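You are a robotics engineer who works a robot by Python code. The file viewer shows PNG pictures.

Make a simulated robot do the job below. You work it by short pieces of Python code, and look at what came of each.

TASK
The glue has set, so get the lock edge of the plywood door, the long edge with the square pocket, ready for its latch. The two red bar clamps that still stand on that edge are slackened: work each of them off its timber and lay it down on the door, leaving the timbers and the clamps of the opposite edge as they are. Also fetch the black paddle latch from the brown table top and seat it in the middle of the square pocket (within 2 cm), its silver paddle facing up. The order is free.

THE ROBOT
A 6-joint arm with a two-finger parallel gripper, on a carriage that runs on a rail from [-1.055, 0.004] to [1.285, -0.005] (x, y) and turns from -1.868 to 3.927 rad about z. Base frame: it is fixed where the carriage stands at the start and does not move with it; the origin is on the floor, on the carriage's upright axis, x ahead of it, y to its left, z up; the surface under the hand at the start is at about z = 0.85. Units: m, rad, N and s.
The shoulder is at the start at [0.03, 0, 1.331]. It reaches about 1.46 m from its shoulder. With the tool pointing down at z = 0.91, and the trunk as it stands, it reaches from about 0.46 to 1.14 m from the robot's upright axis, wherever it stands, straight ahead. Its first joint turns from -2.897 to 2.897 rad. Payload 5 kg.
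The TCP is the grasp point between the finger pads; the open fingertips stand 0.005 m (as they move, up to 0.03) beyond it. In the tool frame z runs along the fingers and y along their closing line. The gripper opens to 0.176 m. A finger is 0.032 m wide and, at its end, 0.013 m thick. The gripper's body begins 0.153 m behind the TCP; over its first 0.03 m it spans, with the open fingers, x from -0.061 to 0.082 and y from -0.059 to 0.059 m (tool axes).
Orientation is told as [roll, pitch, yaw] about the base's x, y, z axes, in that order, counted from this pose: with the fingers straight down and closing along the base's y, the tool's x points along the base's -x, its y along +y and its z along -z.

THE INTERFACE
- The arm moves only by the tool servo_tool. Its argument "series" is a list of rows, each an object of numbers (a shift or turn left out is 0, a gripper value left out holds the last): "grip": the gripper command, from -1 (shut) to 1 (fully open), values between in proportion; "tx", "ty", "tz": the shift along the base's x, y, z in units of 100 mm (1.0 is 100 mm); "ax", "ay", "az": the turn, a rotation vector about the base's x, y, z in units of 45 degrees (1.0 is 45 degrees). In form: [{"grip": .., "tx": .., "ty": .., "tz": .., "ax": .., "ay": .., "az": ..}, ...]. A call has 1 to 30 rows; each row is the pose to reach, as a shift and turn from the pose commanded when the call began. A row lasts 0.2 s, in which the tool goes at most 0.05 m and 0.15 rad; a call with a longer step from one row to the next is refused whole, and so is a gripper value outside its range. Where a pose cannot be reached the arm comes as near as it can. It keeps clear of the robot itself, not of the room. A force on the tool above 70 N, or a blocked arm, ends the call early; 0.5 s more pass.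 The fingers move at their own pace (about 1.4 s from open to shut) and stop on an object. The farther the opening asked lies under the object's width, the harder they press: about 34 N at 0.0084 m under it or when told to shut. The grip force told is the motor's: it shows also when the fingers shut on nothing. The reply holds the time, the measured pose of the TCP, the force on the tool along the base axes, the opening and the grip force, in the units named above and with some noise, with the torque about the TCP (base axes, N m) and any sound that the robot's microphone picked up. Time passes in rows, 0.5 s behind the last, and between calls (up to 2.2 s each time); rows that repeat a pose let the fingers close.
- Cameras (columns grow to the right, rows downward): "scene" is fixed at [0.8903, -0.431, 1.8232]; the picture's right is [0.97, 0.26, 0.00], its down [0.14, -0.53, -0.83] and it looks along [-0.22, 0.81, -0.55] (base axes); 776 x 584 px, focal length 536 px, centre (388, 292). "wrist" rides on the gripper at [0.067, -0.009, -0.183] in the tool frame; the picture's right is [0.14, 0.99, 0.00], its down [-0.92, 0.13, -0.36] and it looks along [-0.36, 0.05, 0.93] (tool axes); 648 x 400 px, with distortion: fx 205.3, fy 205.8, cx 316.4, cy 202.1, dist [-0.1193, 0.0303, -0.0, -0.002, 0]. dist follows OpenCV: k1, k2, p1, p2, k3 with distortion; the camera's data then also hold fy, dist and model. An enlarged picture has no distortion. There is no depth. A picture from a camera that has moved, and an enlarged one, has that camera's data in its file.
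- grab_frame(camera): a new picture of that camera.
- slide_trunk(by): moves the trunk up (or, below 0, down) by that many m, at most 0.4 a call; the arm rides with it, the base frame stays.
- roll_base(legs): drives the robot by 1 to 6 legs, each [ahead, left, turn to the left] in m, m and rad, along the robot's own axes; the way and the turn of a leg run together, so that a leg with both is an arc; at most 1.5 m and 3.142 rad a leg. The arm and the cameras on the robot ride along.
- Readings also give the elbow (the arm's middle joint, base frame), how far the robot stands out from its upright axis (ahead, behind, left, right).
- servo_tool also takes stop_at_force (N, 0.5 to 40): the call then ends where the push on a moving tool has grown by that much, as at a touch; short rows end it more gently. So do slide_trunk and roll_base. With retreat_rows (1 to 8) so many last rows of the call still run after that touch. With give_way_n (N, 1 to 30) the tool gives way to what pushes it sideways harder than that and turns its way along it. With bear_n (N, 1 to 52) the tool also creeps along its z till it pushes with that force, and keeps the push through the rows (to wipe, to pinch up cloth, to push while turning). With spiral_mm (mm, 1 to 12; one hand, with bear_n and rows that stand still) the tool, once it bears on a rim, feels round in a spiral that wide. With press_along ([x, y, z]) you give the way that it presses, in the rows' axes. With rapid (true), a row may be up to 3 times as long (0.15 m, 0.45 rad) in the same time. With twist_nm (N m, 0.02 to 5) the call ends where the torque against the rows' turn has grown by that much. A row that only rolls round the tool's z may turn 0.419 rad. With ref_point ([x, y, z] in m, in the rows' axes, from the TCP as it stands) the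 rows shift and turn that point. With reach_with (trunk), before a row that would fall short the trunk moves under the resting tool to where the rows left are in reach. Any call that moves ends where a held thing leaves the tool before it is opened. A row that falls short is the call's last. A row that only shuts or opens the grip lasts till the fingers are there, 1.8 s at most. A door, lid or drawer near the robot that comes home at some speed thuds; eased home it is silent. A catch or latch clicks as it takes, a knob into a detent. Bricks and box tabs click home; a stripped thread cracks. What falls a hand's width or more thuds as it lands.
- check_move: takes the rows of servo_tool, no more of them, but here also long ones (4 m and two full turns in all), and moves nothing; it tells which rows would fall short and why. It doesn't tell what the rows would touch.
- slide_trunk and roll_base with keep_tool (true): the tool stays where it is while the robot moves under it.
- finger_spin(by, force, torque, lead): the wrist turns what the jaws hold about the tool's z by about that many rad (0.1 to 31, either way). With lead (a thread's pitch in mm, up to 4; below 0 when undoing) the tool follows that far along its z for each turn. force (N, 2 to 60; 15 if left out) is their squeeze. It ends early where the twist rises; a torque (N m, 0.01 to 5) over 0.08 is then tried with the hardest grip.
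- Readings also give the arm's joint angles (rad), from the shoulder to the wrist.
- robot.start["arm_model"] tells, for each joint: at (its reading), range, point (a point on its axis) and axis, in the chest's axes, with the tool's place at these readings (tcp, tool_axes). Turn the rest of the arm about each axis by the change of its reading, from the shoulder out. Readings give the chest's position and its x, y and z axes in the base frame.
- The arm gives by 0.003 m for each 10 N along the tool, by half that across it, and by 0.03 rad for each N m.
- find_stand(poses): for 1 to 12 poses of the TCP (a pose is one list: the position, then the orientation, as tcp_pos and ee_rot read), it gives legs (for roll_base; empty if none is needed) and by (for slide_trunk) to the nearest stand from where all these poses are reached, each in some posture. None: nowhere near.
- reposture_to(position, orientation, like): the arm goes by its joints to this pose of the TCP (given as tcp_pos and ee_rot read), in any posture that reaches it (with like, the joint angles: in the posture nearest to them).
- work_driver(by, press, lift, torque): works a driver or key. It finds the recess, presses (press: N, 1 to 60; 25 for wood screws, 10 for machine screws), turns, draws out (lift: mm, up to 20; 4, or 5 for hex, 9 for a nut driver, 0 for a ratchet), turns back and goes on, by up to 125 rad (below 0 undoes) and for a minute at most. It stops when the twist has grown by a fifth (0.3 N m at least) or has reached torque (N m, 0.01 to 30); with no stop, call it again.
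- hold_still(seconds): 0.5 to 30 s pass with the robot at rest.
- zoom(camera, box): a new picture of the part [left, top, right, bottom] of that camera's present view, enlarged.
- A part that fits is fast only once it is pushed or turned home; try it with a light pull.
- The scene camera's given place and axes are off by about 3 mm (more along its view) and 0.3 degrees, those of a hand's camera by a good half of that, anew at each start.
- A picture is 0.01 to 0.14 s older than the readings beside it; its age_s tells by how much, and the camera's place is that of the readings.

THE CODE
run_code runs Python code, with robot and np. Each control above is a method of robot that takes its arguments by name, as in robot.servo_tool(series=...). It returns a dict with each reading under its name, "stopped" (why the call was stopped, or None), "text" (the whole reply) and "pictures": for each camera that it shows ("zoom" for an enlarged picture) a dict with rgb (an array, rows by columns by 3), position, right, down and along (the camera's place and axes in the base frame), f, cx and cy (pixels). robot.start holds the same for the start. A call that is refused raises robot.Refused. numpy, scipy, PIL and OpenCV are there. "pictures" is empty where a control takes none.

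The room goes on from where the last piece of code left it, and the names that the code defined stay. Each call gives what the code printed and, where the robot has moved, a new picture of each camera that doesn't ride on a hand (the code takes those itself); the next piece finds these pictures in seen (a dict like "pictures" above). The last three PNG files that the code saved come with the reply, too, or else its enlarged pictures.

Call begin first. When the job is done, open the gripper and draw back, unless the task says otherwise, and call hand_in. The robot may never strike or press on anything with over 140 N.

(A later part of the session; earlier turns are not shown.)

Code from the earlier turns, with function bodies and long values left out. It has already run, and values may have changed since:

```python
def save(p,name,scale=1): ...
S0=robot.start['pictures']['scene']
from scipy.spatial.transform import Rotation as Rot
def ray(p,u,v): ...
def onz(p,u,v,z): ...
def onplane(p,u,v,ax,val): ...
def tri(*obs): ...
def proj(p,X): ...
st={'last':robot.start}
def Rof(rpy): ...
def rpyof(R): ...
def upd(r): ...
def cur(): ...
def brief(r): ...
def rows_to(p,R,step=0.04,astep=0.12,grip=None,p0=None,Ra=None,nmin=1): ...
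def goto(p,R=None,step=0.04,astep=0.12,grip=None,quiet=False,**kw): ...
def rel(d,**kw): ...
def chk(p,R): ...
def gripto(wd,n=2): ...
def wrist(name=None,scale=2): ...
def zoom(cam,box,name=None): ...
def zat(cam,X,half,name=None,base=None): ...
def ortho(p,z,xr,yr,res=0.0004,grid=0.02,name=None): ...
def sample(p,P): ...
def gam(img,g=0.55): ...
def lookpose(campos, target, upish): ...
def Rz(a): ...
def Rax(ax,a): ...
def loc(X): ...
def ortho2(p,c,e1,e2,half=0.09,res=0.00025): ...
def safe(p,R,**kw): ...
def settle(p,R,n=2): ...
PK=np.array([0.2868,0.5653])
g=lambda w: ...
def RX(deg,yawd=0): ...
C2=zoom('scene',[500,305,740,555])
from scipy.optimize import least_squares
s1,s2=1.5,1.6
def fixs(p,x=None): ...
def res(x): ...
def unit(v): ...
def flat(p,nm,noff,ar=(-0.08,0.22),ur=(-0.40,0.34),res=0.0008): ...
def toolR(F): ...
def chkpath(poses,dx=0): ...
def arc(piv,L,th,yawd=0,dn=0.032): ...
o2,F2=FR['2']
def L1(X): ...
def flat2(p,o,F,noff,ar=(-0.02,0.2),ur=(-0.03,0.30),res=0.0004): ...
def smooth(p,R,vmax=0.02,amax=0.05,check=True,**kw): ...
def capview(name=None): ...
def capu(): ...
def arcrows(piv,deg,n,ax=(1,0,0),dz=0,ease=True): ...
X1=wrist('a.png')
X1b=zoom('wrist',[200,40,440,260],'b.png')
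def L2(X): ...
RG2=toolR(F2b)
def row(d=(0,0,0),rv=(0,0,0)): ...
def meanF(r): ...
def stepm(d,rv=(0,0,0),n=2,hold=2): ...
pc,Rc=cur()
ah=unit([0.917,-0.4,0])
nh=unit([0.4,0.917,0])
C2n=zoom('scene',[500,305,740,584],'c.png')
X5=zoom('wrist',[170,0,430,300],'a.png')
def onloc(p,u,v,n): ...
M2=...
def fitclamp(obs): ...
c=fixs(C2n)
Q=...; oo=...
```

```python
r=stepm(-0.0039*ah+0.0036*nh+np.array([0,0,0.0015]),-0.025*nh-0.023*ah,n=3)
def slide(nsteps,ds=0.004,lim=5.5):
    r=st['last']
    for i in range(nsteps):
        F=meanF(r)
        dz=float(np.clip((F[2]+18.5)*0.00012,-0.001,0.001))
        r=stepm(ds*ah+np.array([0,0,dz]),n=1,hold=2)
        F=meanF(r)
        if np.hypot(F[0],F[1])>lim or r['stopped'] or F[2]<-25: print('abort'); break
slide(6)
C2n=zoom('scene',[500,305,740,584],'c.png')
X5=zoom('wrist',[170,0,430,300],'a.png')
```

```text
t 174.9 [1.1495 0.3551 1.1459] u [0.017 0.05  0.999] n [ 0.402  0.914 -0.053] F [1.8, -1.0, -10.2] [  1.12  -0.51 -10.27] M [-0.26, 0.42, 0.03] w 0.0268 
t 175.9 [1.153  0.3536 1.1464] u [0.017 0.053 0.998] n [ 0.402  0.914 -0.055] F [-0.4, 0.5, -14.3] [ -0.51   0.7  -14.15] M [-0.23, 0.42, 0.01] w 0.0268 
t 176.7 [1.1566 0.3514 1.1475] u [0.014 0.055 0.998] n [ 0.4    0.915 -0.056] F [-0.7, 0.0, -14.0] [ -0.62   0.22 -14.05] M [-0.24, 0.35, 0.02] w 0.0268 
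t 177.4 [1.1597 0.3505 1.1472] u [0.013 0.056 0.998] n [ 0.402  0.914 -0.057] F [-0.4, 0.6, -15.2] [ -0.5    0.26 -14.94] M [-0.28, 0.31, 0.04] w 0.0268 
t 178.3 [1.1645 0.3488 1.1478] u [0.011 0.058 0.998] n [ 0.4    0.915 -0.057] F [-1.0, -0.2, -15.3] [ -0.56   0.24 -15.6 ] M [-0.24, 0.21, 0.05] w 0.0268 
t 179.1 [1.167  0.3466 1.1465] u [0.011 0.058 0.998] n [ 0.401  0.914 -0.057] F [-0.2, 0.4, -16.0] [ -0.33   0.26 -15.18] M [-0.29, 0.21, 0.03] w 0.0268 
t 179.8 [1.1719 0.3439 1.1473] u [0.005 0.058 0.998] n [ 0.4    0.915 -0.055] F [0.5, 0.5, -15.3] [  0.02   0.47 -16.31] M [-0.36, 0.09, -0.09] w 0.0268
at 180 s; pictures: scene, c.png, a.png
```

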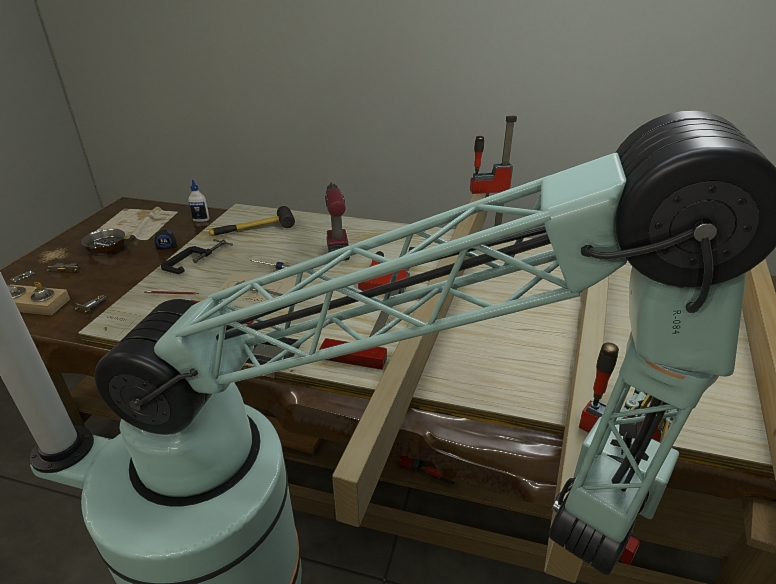

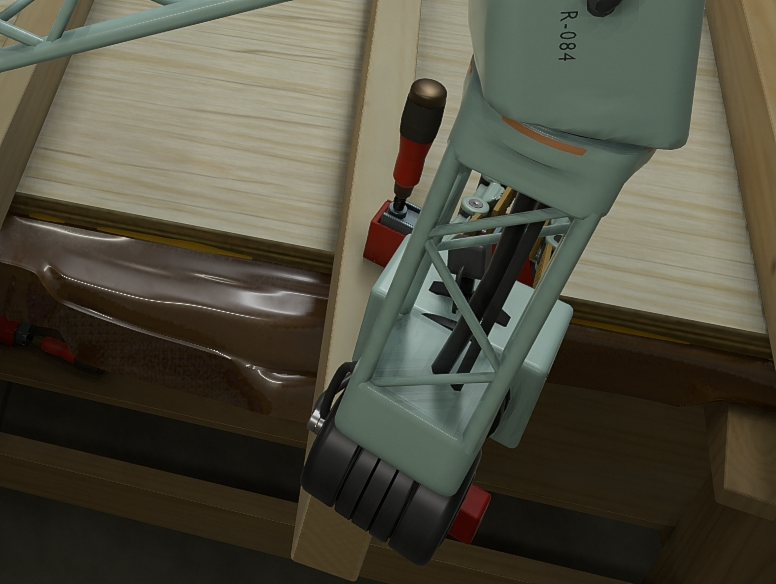

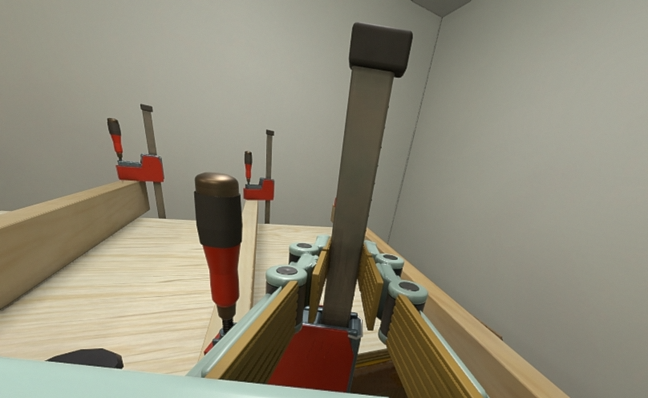

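```python
SN=robot.grab_frame(camera='scene')['pictures']['scene']
save(np.hstack([gam(S0['rgb'][500:584,515:615],0.7),gam(SN['rgb'][500:584,515:615],0.7)]),'a.png',6)
print(onz(fixs(C2n),292,560,0.885).round(4),onz(fixs(S0),536,568,0.885).round(4))
```

```text
[1.0189 0.1324 0.885 ] [1.0036 0.1368 0.885 ]
at 180 s; pictures: a.png
```

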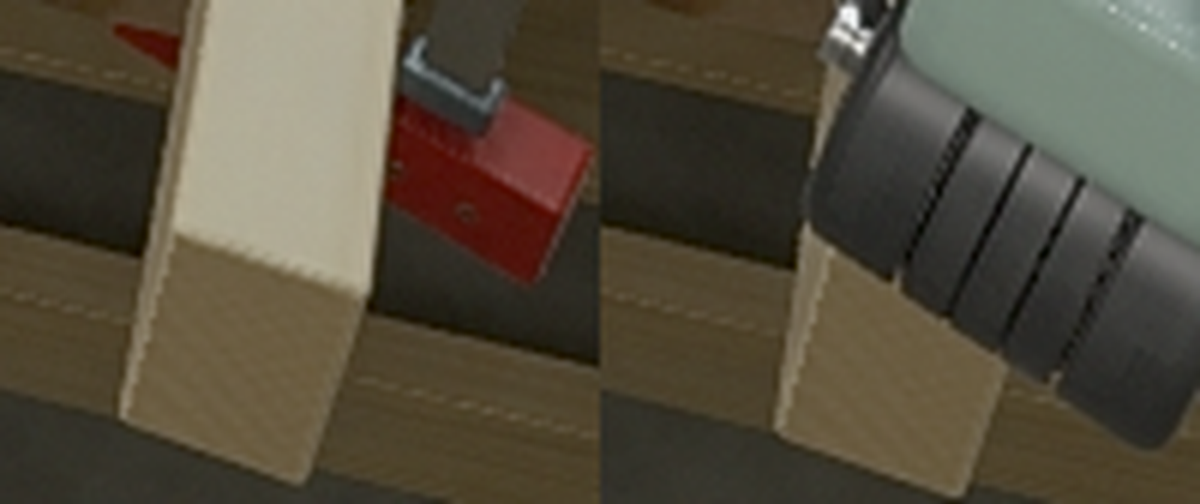

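```python
r=stepm([0,0,0.0017],n=1)
def slide(nsteps,ds=0.004,lim=4.5,Ft=-20.3):
    r=st['last']
    for i in range(nsteps):
        F=meanF(r)
        dz=float(np.clip((F[2]-Ft)*0.0002,-0.001,0.001))
        r=stepm(ds*ah+np.array([0,0,dz]),n=1,hold=2)
        F=meanF(r)
        if np.hypot(F[0],F[1])>lim or r['stopped'] or F[2]<-24.5: print('abort'); break
slide(8,0.005)
C2n=zoom('scene',[500,305,740,584],'c.png')
X5=zoom('wrist',[170,0,430,300],'a.png')
```

```text
t 180.6 [1.1708 0.3444 1.1492] u [0.004 0.06  0.998] n [ 0.401  0.914 -0.056] F [-0.5, 0.6, -18.5] [ -0.27   0.81 -18.25] M [-0.39, 0.0, -0.04] w 0.0268 
t 181.7 [1.1775 0.3432 1.1497] u [0.001 0.059 0.998] n [ 0.402  0.914 -0.054] F [-0.7, 0.0, -18.9] [ -0.26   0.15 -18.65] M [-0.47, -0.06, -0.08] w 0.0268 
t 182.4 [1.1813 0.339  1.1508] u [-0.003  0.063  0.998] n [ 0.405  0.912 -0.056] F [0.0, 0.1, -17.4] [  0.     0.32 -18.5 ] M [-0.55, -0.15, -0.15] w 0.0268 
t 184.1 [1.1842 0.3378 1.1501] u [0.    0.053 0.999] n [ 0.405  0.913 -0.048] F [0.8, -1.0, -19.0] [  0.02   0.12 -19.58] M [-0.53, -0.35, -0.01] w 0.0268 
t 185.1 [1.1891 0.3364 1.1519] u [0.001 0.044 0.999] n [ 0.401  0.915 -0.04 ] F [-0.5, 0.2, -21.2] [  0.13   0.09 -20.38] M [-0.49, -0.53, -0.06] w 0.0268 
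t 185.9 [1.1938 0.3345 1.1512] u [0.01  0.043 0.999] n [ 0.395  0.918 -0.043] F [0.2, 0.0, -21.1] [  0.28   0.1  -20.59] M [-0.49, -0.21, 0.04] w 0.0268 
t 186.8 [1.1977 0.3342 1.1506] u [0.009 0.043 0.999] n [ 0.397  0.917 -0.043] F [-0.6, 0.2, -21.5] [  0.17  -0.02 -19.67] M [-0.49, -0.12, 0.0] w 0.0268 
t 187.5 [1.2033 0.3314 1.1507] u [0.009 0.044 0.999] n [ 0.395  0.918 -0.044] F [0.1, 0.5, -20.2] [  0.65  -0.41 -19.95] M [-0.48, -0.14, 0.08] w 0.0268 
t 188.5 [1.2077 0.3283 1.1505] u [0.01  0.042 0.999] n [ 0.395  0.918 -0.042] F [0.8, 0.0, -22.0] [  0.44  -0.17 -21.21] M [-0.52, -0.04, 0.09] w 0.0268
at 188 s; pictures: scene, c.png, a.png
```

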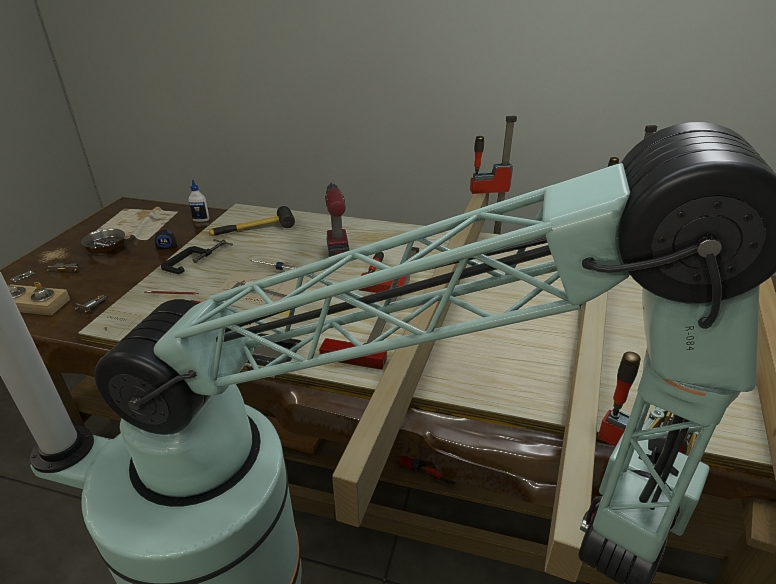

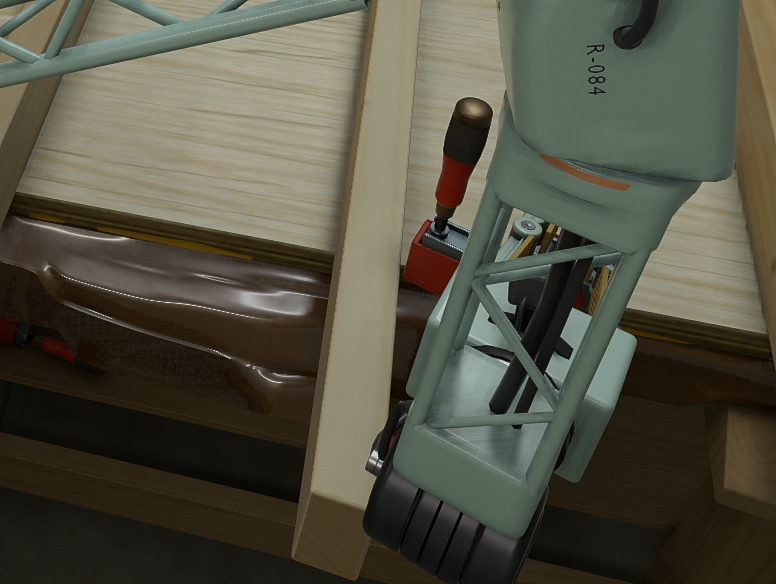

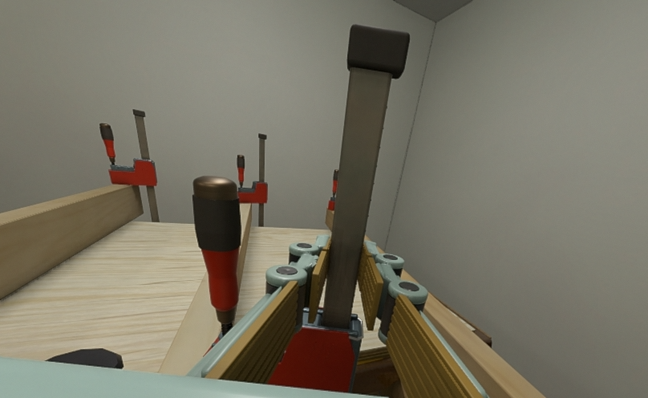

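```python
r=rel([0.062,-0.025,0],step=0.007)
r=rel([0,0,0.04],step=0.005,stop_at_force=3.5)
h=upd(robot.hold_still(seconds=0.5)); brief(h)
C2n=zoom('scene',[536,305,776,584],'c.png')
X5=zoom('wrist',[170,0,430,300],'a.png')
```

```text
t 190.9 pos [1.2692, 0.3034, 1.1499] rot [0.447, 1.519, -1.54] F [0.4, -0.8, -21.1] M [-0.8, -0.49, -0.07] w 0.0268 gf 33.6 stop: None
   q [1.606, 1.03, 0.0, 1.979, 1.934, 1.477, 0.101] elbow [1.0271, 0.0026, 1.6246] base [0.4462, -0.0009, 1.564]
t 193.1 pos [1.2692, 0.3041, 1.1908] rot [0.655, 1.53, -1.329] F [1.1, 0.8, -20.1] M [-0.21, -0.68, -0.02] w 0.0268 gf 33.5 stop: None
   q [1.604, 0.976, 0.0, 1.995, 1.932, 1.478, 0.136] elbow [1.0104, 0.0018, 1.6564] base [0.4462, -0.0009, 1.564]
t 193.6 pos [1.2687, 0.3036, 1.1913] rot [0.532, 1.523, -1.454] F [0.6, 1.5, -19.8] M [-0.48, -0.65, -0.04] w 0.0268 gf 33.3 stop: None
   q [1.606, 0.97, 0.0, 1.997, 1.93, 1.468, 0.14] elbow [1.0087, 0.003, 1.6616] base [0.4461, -0.0009, 1.564]
at 194 s; pictures: scene, c.png, a.png
```

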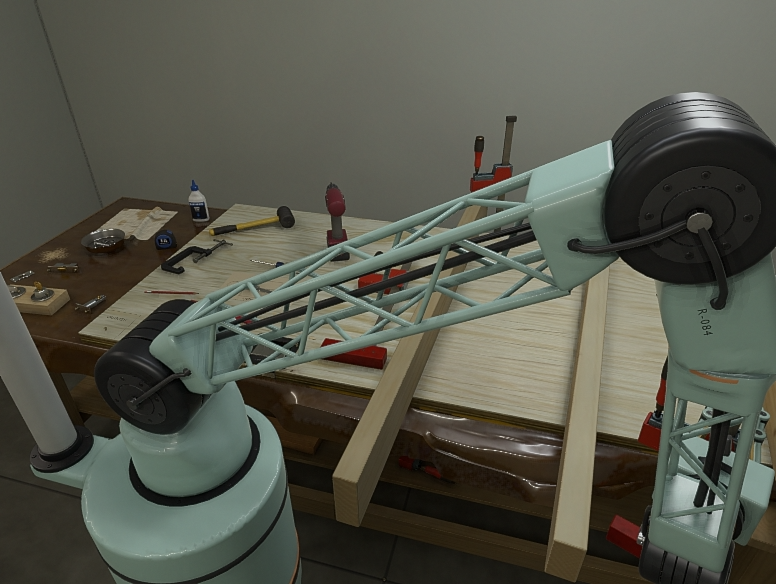

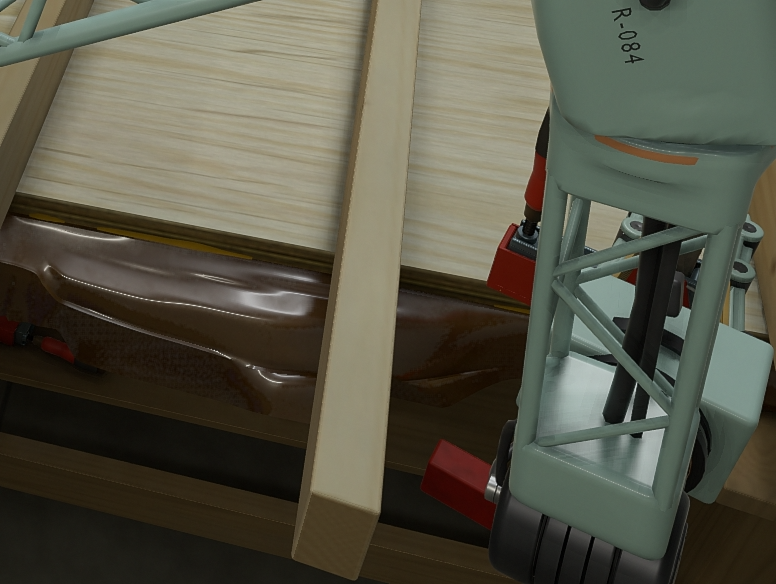

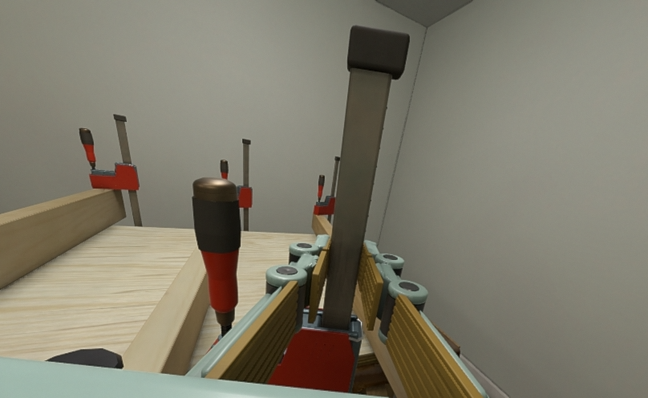

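```python
smooth([1.269,0.304,1.53],None,vmax=0.02)
pc,Rc=cur(); yw=np.arctan2(Rc[0,2],Rc[1,2]); RT=Rz(yw)@Rc; print(RT.round(3))
X5=zoom('wrist',[170,0,430,300],'a.png')
smooth([0.90,0.515,1.53],RT,vmax=0.022)
X6=zoom('wrist',[170,0,430,300],'b.png')
SF=fixs(zoom('scene',[380,240,640,440],'c.png'))
```

```text
t 199.2 pos [1.2701, 0.3051, 1.5284] rot [0.269, 1.522, -1.709] F [-0.6, -0.5, -22.2] M [-0.67, -0.09, 0.12] w 0.0268 gf 33.4 stop: None
   q [1.606, 0.506, 0.0, 1.941, 1.826, 1.306, 0.654] elbow [0.8019, 0.0125, 1.8757] base [0.4462, -0.0009, 1.564]
[[-0.013  1.    -0.   ]
 [ 0.047  0.001  0.999]
 [ 0.999  0.013 -0.047]]
t 206.3 pos [0.9005, 0.5148, 1.5308] rot [0.323, 1.519, -1.247] F [0.2, 0.1, -19.1] M [-0.19, -0.95, -0.2] w 0.0268 gf 33.8 stop: None
   q [1.236, 0.274, 0.0, 2.386, 1.841, 1.377, 0.447] elbow [0.6549, 0.1004, 1.943] base [0.4461, -0.0009, 1.564]
at 206 s; pictures: scene, a.png, b.png, c.png
```

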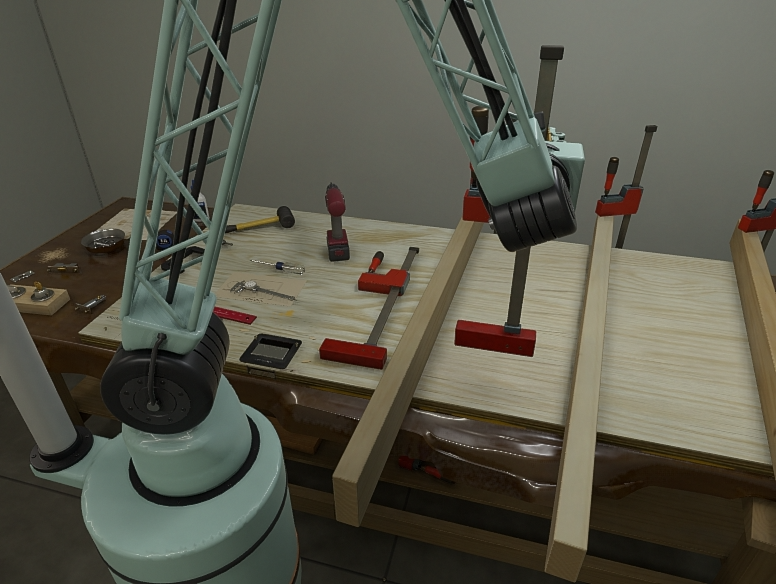

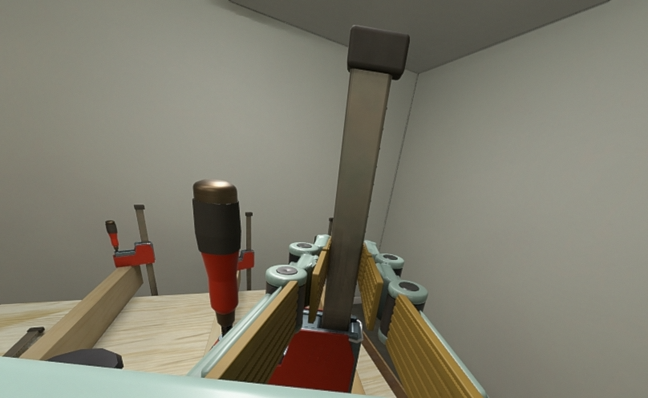

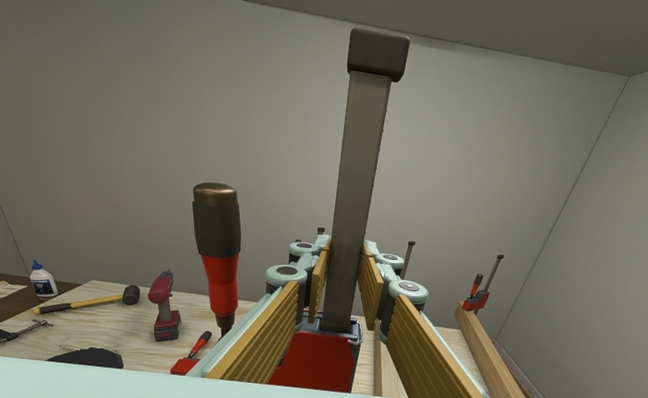

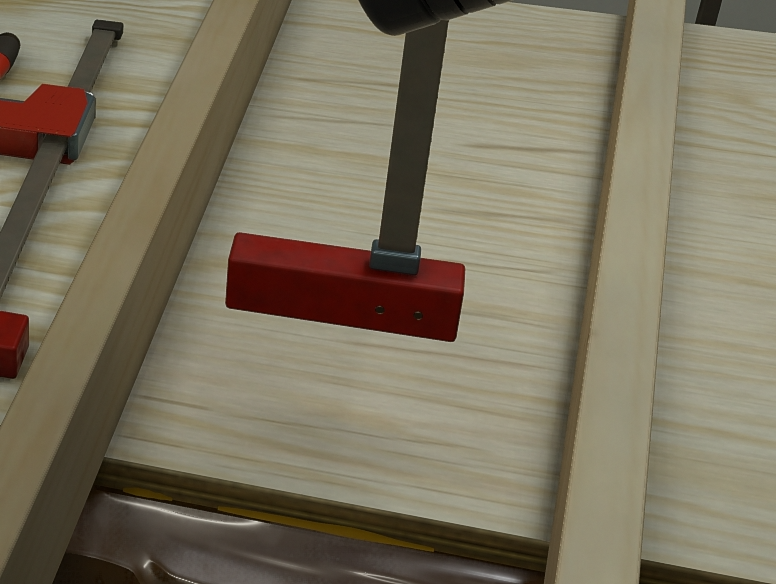

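```python
smooth([0.90,0.522,1.39],None,vmax=0.018)
SF=fixs(zoom('scene',[400,290,600,440],'a.png'))
r=rel([0,0.003,-0.045],step=0.004,stop_at_force=8)
SF=fixs(zoom('scene',[400,290,600,440],'c.png'))
```

```text
t 209.9 pos [0.8991, 0.5214, 1.3903] rot [0.026, 1.514, -1.541] F [-1.1, -0.9, -21.4] M [-0.48, -0.6, -0.03] w 0.0268 gf 33.8 stop: None
   q [1.223, 0.529, 0.0, 2.464, 1.892, 1.466, 0.14] elbow [0.7914, 0.1493, 1.8682] base [0.4462, -0.0009, 1.564]
t 212.4 pos [0.9007, 0.5228, 1.3631] rot [0.352, 1.524, -1.222] F [1.8, 0.2, -15.6] M [-0.08, -0.72, -0.06] w 0.0268 gf 34.0 stop: stopped in row 10: the force on the tool changed by as much as was asked; the commanded pose now lies on the row's line, as far along as the tool got
   q [1.218, 0.593, 0.0, 2.477, 1.913, 1.504, 0.051] elbow [0.8241, 0.1629, 1.8421] base [0.4462, -0.0009, 1.564]
at 212 s; pictures: scene, a.png, c.png
```

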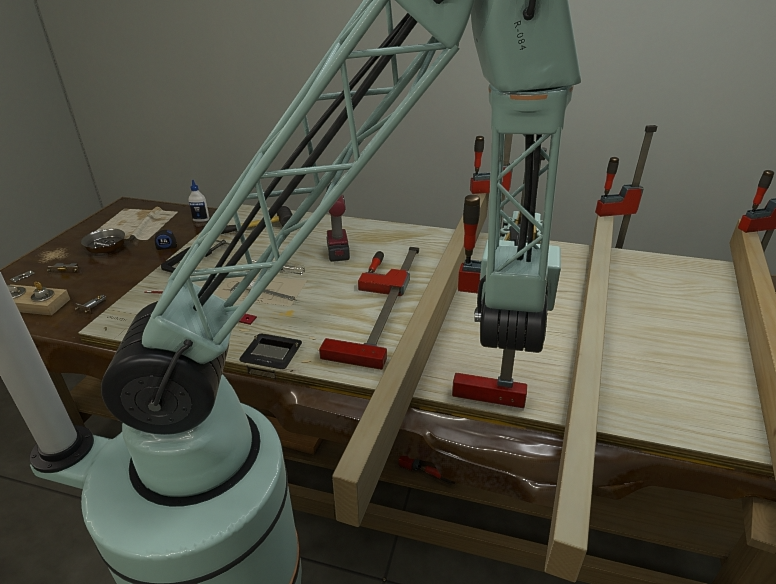

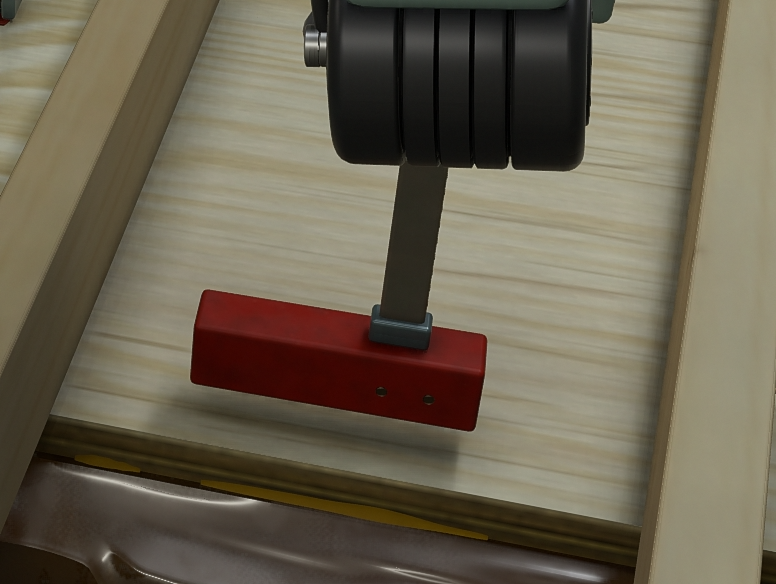

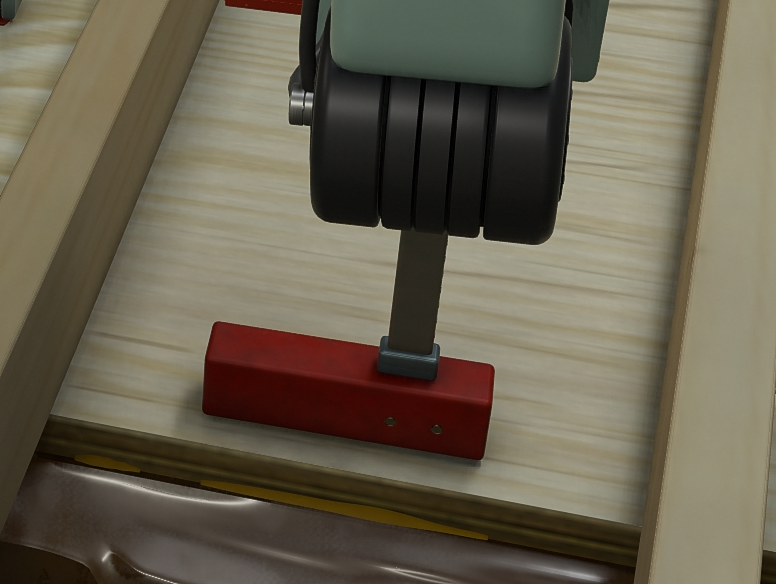

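```python
f1,f2=onz(SF,203,413,0.885),onz(SF,485,460,0.885); print(f1.round(4),f2.round(4))
pc,Rc=cur()
PIV=np.array([pc[0],(f1[1]+f2[1])/2+0.036,0.885]); print(PIV,PIV-pc)
t=robot.check_move(series=arcrows(PIV,90,15,ease=False))['text']; print(t)
r=upd(robot.servo_tool(series=arcrows(PIV,25,16,dz=-0.001))); brief(r)
Y2=zoom('wrist',[170,0,430,300],'a.png')
if not r['stopped'] and abs(r['width']-0.0265)<0.002 and r['gripper_force']>25:
    r=upd(robot.servo_tool(series=arcrows(PIV,30,18))); brief(r)
Y2=zoom('wrist',[170,0,430,300],'b.png')
```

```text
[0.7898 0.5231 0.885 ] [0.9638 0.5273 0.885 ]
[0.9007     0.56117153 0.885     ] [ 0.          0.03837153 -0.4781    ]
every row is in reach
t 215.8 pos [0.8981, 0.729, 1.3348] rot [0.014, 1.1, -1.541] F [2.2, 0.3, -9.4] M [-0.16, -0.43, 0.38] w 0.0268 gf 33.6 stop: None
   q [0.836, 0.494, 0.0, 2.161, 1.995, 0.831, 0.49] elbow [0.7077, 0.2593, 1.8809] base [0.4462, -0.0009, 1.564]
t 220.0 pos [0.8989, 0.9317, 1.1878] rot [-0.001, 0.573, -1.555] F [1.2, 1.5, -10.1] M [0.28, -0.08, 0.38] w 0.0268 gf 34.0 stop: None
   q [0.552, 0.771, 0.0, 1.574, 0.812, 0.421, 1.878] elbow [0.7047, 0.4412, 1.7639] base [0.4462, -0.0009, 1.564]
at 220 s; pictures: scene, a.png, b.png
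```

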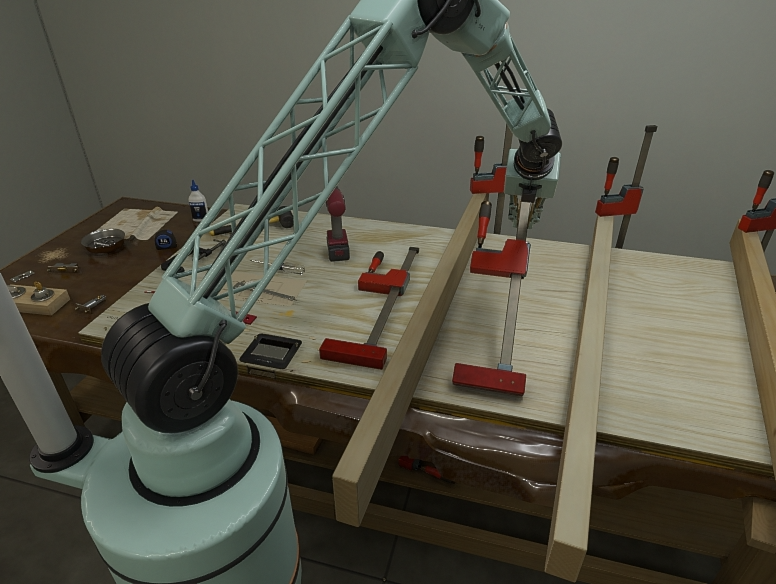

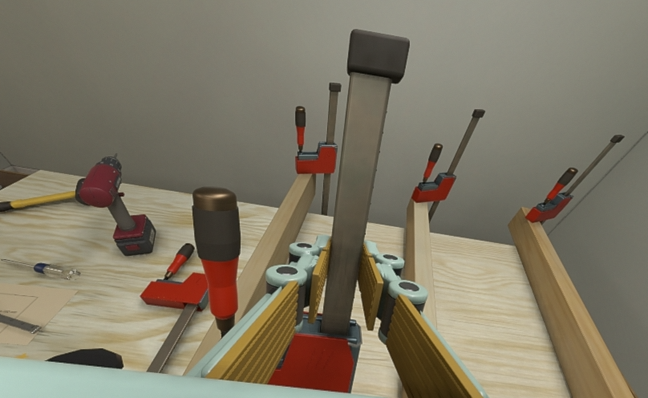

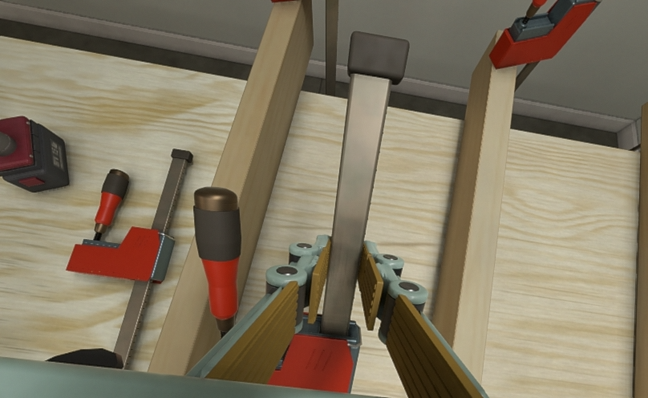

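```python
r=upd(robot.servo_tool(series=arcrows(PIV,32.5,22))); brief(r)
if not r['stopped']:
    r=upd(robot.servo_tool(series=arcrows(PIV,2.5,11,dz=-0.012,ease=False),stop_at_force=10)); brief(r)
h=upd(robot.hold_still(seconds=0.5)); brief(h)
SF=fixs(zoom('scene',[440,220,600,340],'b.png'))
Y2=wrist('a.png')
```

```text
t 224.8 pos [0.8988, 1.0356, 0.9418] rot [-0.007, 0.006, -1.558] F [-0.4, -0.2, -10.4] M [-0.26, -0.12, 0.19] w 0.0268 gf 33.9 stop: None
   q [0.414, 1.388, 0.0, 0.555, 0.009, 1.196, 2.702] elbow [0.7143, 0.6185, 1.4047] base [0.4462, -0.0009, 1.564]
t 227.2 pos [0.8982, 1.0363, 0.9191] rot [-0.003, -0.026, -1.557] F [-0.6, -0.6, -5.8] M [-0.43, 0.03, -0.01] w 0.0268 gf 33.4 stop: stopped in row 10: the force on the tool changed by as much as was asked; the commanded pose now lies on the row's line, as far along as the tool got
   q [0.408, 1.464, 0.0, 0.419, -0.009, 1.283, 2.712] elbow [0.7129, 0.6236, 1.3552] base [0.4462, -0.0009, 1.564]
t 227.7 pos [0.8982, 1.0363, 0.9191] rot [-0.004, -0.024, -1.557] F [-0.3, -1.1, -10.5] M [0.38, -0.1, 0.01] w 0.0268 gf 33.3 stop: None
   q [0.408, 1.463, 0.0, 0.424, -0.009, 1.278, 2.712] elbow [0.7117, 0.6212, 1.356] base [0.4462, -0.0009, 1.564]
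at 228 s; pictures: scene, b.png, a.png
```

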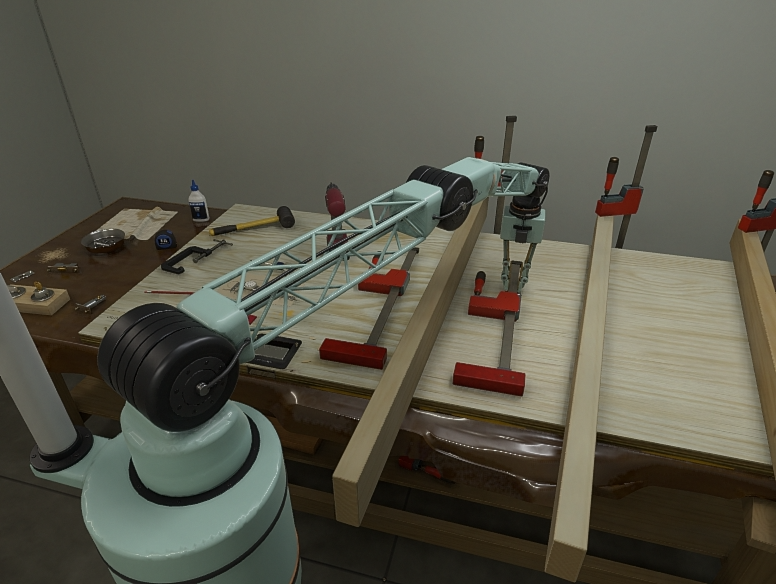

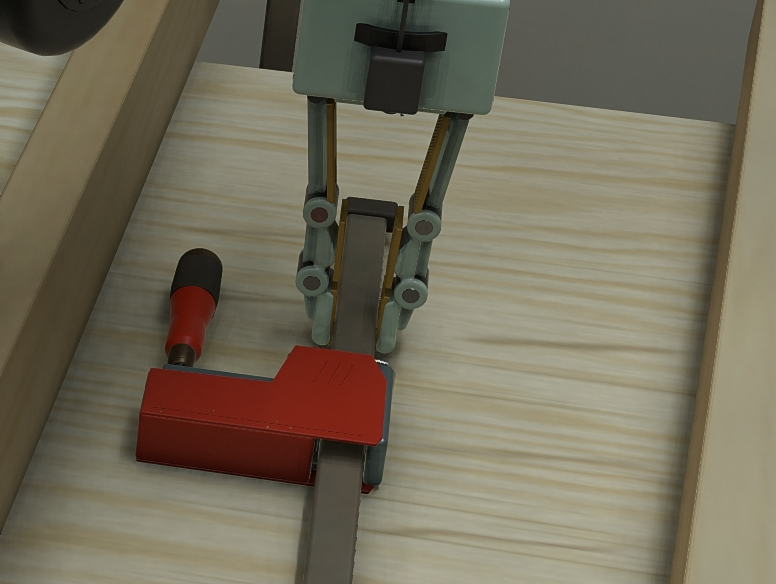

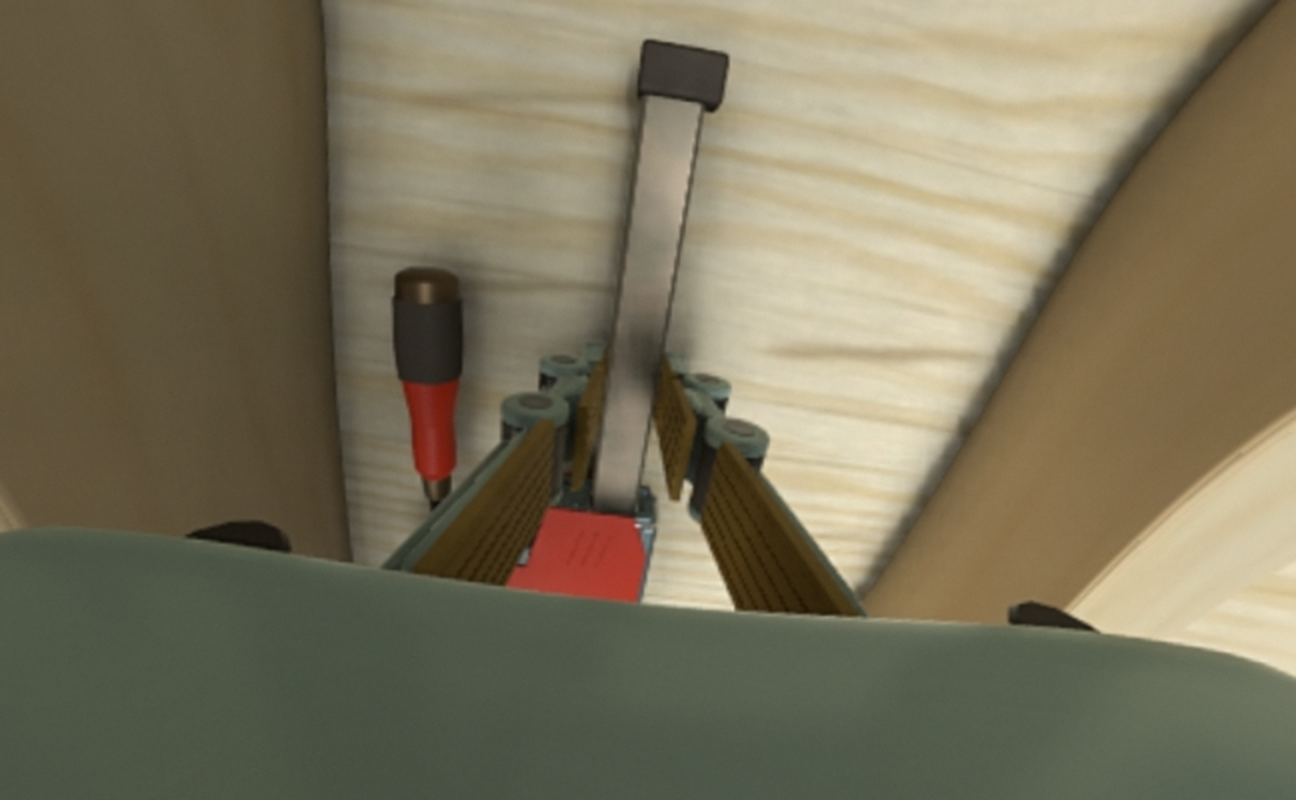

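```python
r=rel([0,0,-0.002],step=0.001)
r=upd(robot.servo_tool(series=[{'grip':g(w)} for w in (0.03,0.04,0.06)])); print(r['text'])
r=rel([0,-0.005,0.08],step=0.02)
safe([0.88,0.92,1.25],RX(10),step=0.045,quiet=True)
Y3=wrist('a.png')
safe([0.75,0.75,1.35],RX(10),step=0.045,quiet=True,grip=1)
r=upd(robot.roll_base(legs=[[0,0.44,0]])); brief(r)
Y4=wrist('b.png')
```

```text
t 228.3 pos [0.8982, 1.0363, 0.9192] rot [-0.004, -0.024, -1.557] F [-1.5, -3.3, 1.4] M [-0.55, 0.07, -0.12] w 0.0268 gf 33.0 stop: None
   q [0.408, 1.464, 0.0, 0.421, -0.009, 1.279, 2.712] elbow [0.7159, 0.6259, 1.3553] base [0.4462, -0.0009, 1.564]
time: 230.2
tcp_pos: [0.8999, 1.0375, 0.9165]
ee_rot: [0.001, -0.034, -1.556]
contact_force: [0.3, 0.0, -0.8]
mean force: [-0.46, -0.69, 0.16]
moment: [0.0, -0.01, 0.0]
width: 0.06
gripper_force: 0.1
joint angles: [0.407, 1.489, 0.0, 0.368, -0.014, 1.314, 2.716]
elbow: [0.7105, 0.6251, 1.3405]
joints allow a turn about the tool's z of: [0.175, -5.585]
trunk travel left (down, up): [-0.298, 0.052]
robot x, y, heading: [0.4462, -0.0009, 1.564]
stands out: [1.139, 0.247, 1.734, 1.068]
chest position: [0.4482, -0.0018, 1.3307]
chest axes: [[0.009, 1.0, -0.0001], [-1.0, 0.009, 0.0], [0.0, 0.0001, 1.0]]
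t 231.6 pos [0.8997, 1.0327, 0.9966] rot [0.001, -0.03, -1.557] F [0.3, 0.0, 0.3] M [0.01, 0.05, -0.03] w 0.06 gf 0.1 stop: None
   q [0.41, 1.37, 0.0, 0.483, -0.014, 1.316, 2.712] elbow [0.7077, 0.6207, 1.4165] base [0.4462, -0.0009, 1.564]
t 238.9 pos [0.3097, 0.7503, 1.3495] rot [0.004, 0.178, -1.573] F [-0.3, -0.8, 0.6] M [0.01, -0.01, -0.03] w 0.1759 gf 0.0 stop: None
   q [0.421, 0.429, 0.0, 1.731, 0.098, 0.82, 2.656] elbow [0.1353, 0.3144, 1.9008] base [0.0067, 0.0064, 1.562]
at 239 s; pictures: scene, a.png, b.png
```

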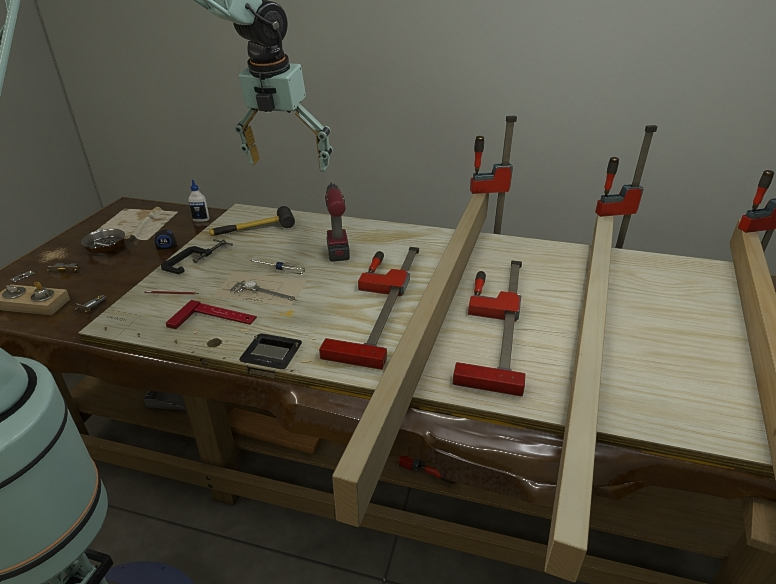

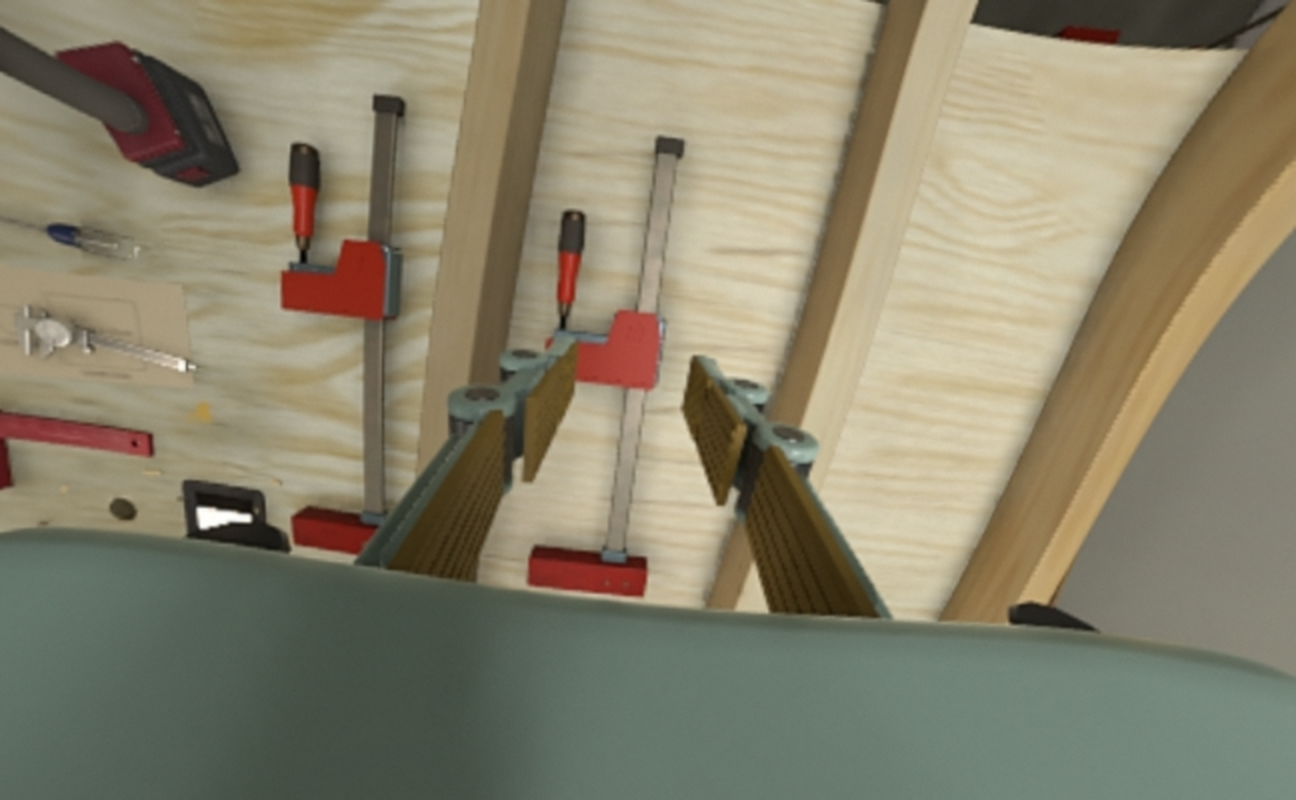

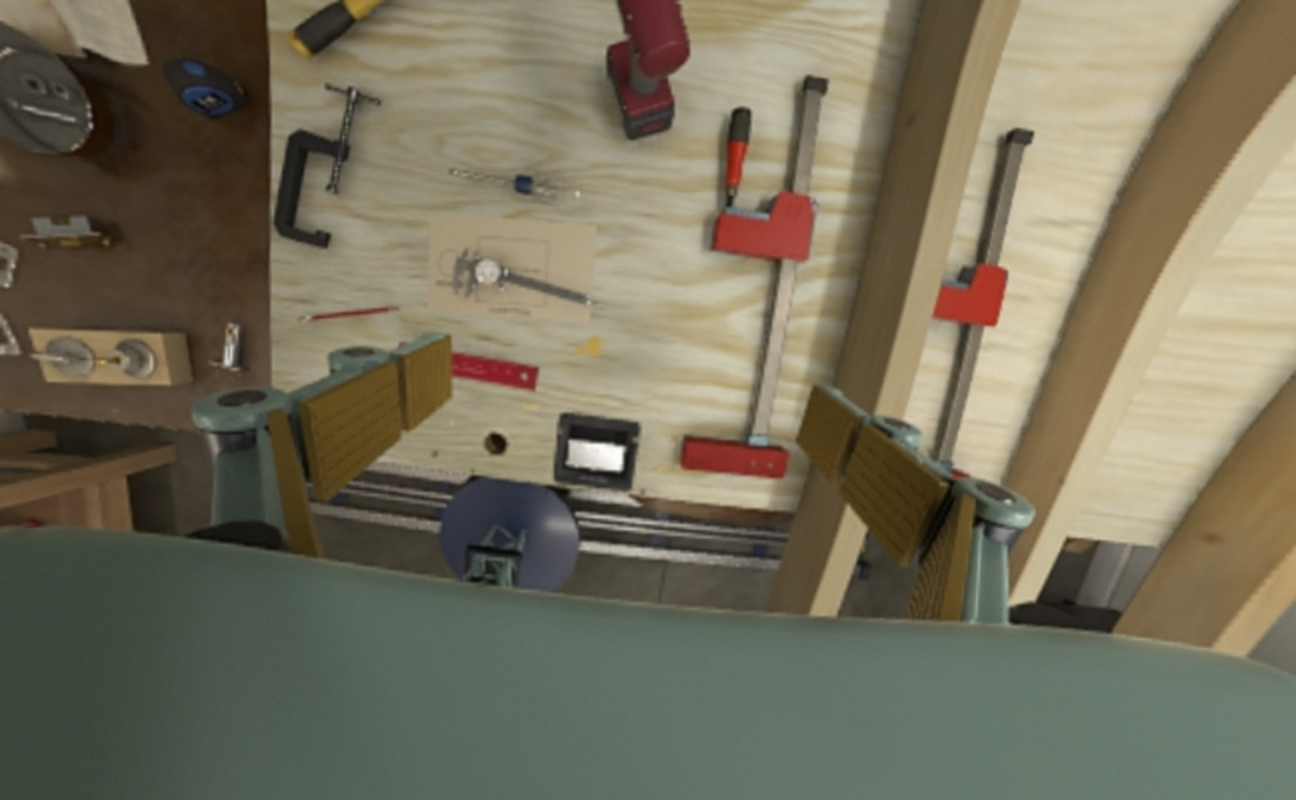

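```python
h=upd(robot.hold_still(seconds=3))
SN=robot.grab_frame(camera='scene')['pictures']['scene']
a=S0['rgb'].astype(float).mean(2); b=SN['rgb'].astype(float).mean(2)
save((np.stack([a,b,b],-1).clip(0,170)*1.5).astype(np.uint8),'a.png',1.6)
ZS=zoom('scene',[232,325,307,381]); save(gam(ZS['rgb']),'b.png')
ZD=zat('wrist',[PK[0],PK[1],0.888],50)
save(ortho2(ZD,[PK[0],PK[1],0.888],np.array([1.,0,0]),np.array([0,1.,0])),'c.png')
```

```text
at 242 s; pictures: scene, a.png, b.png, c.png
```

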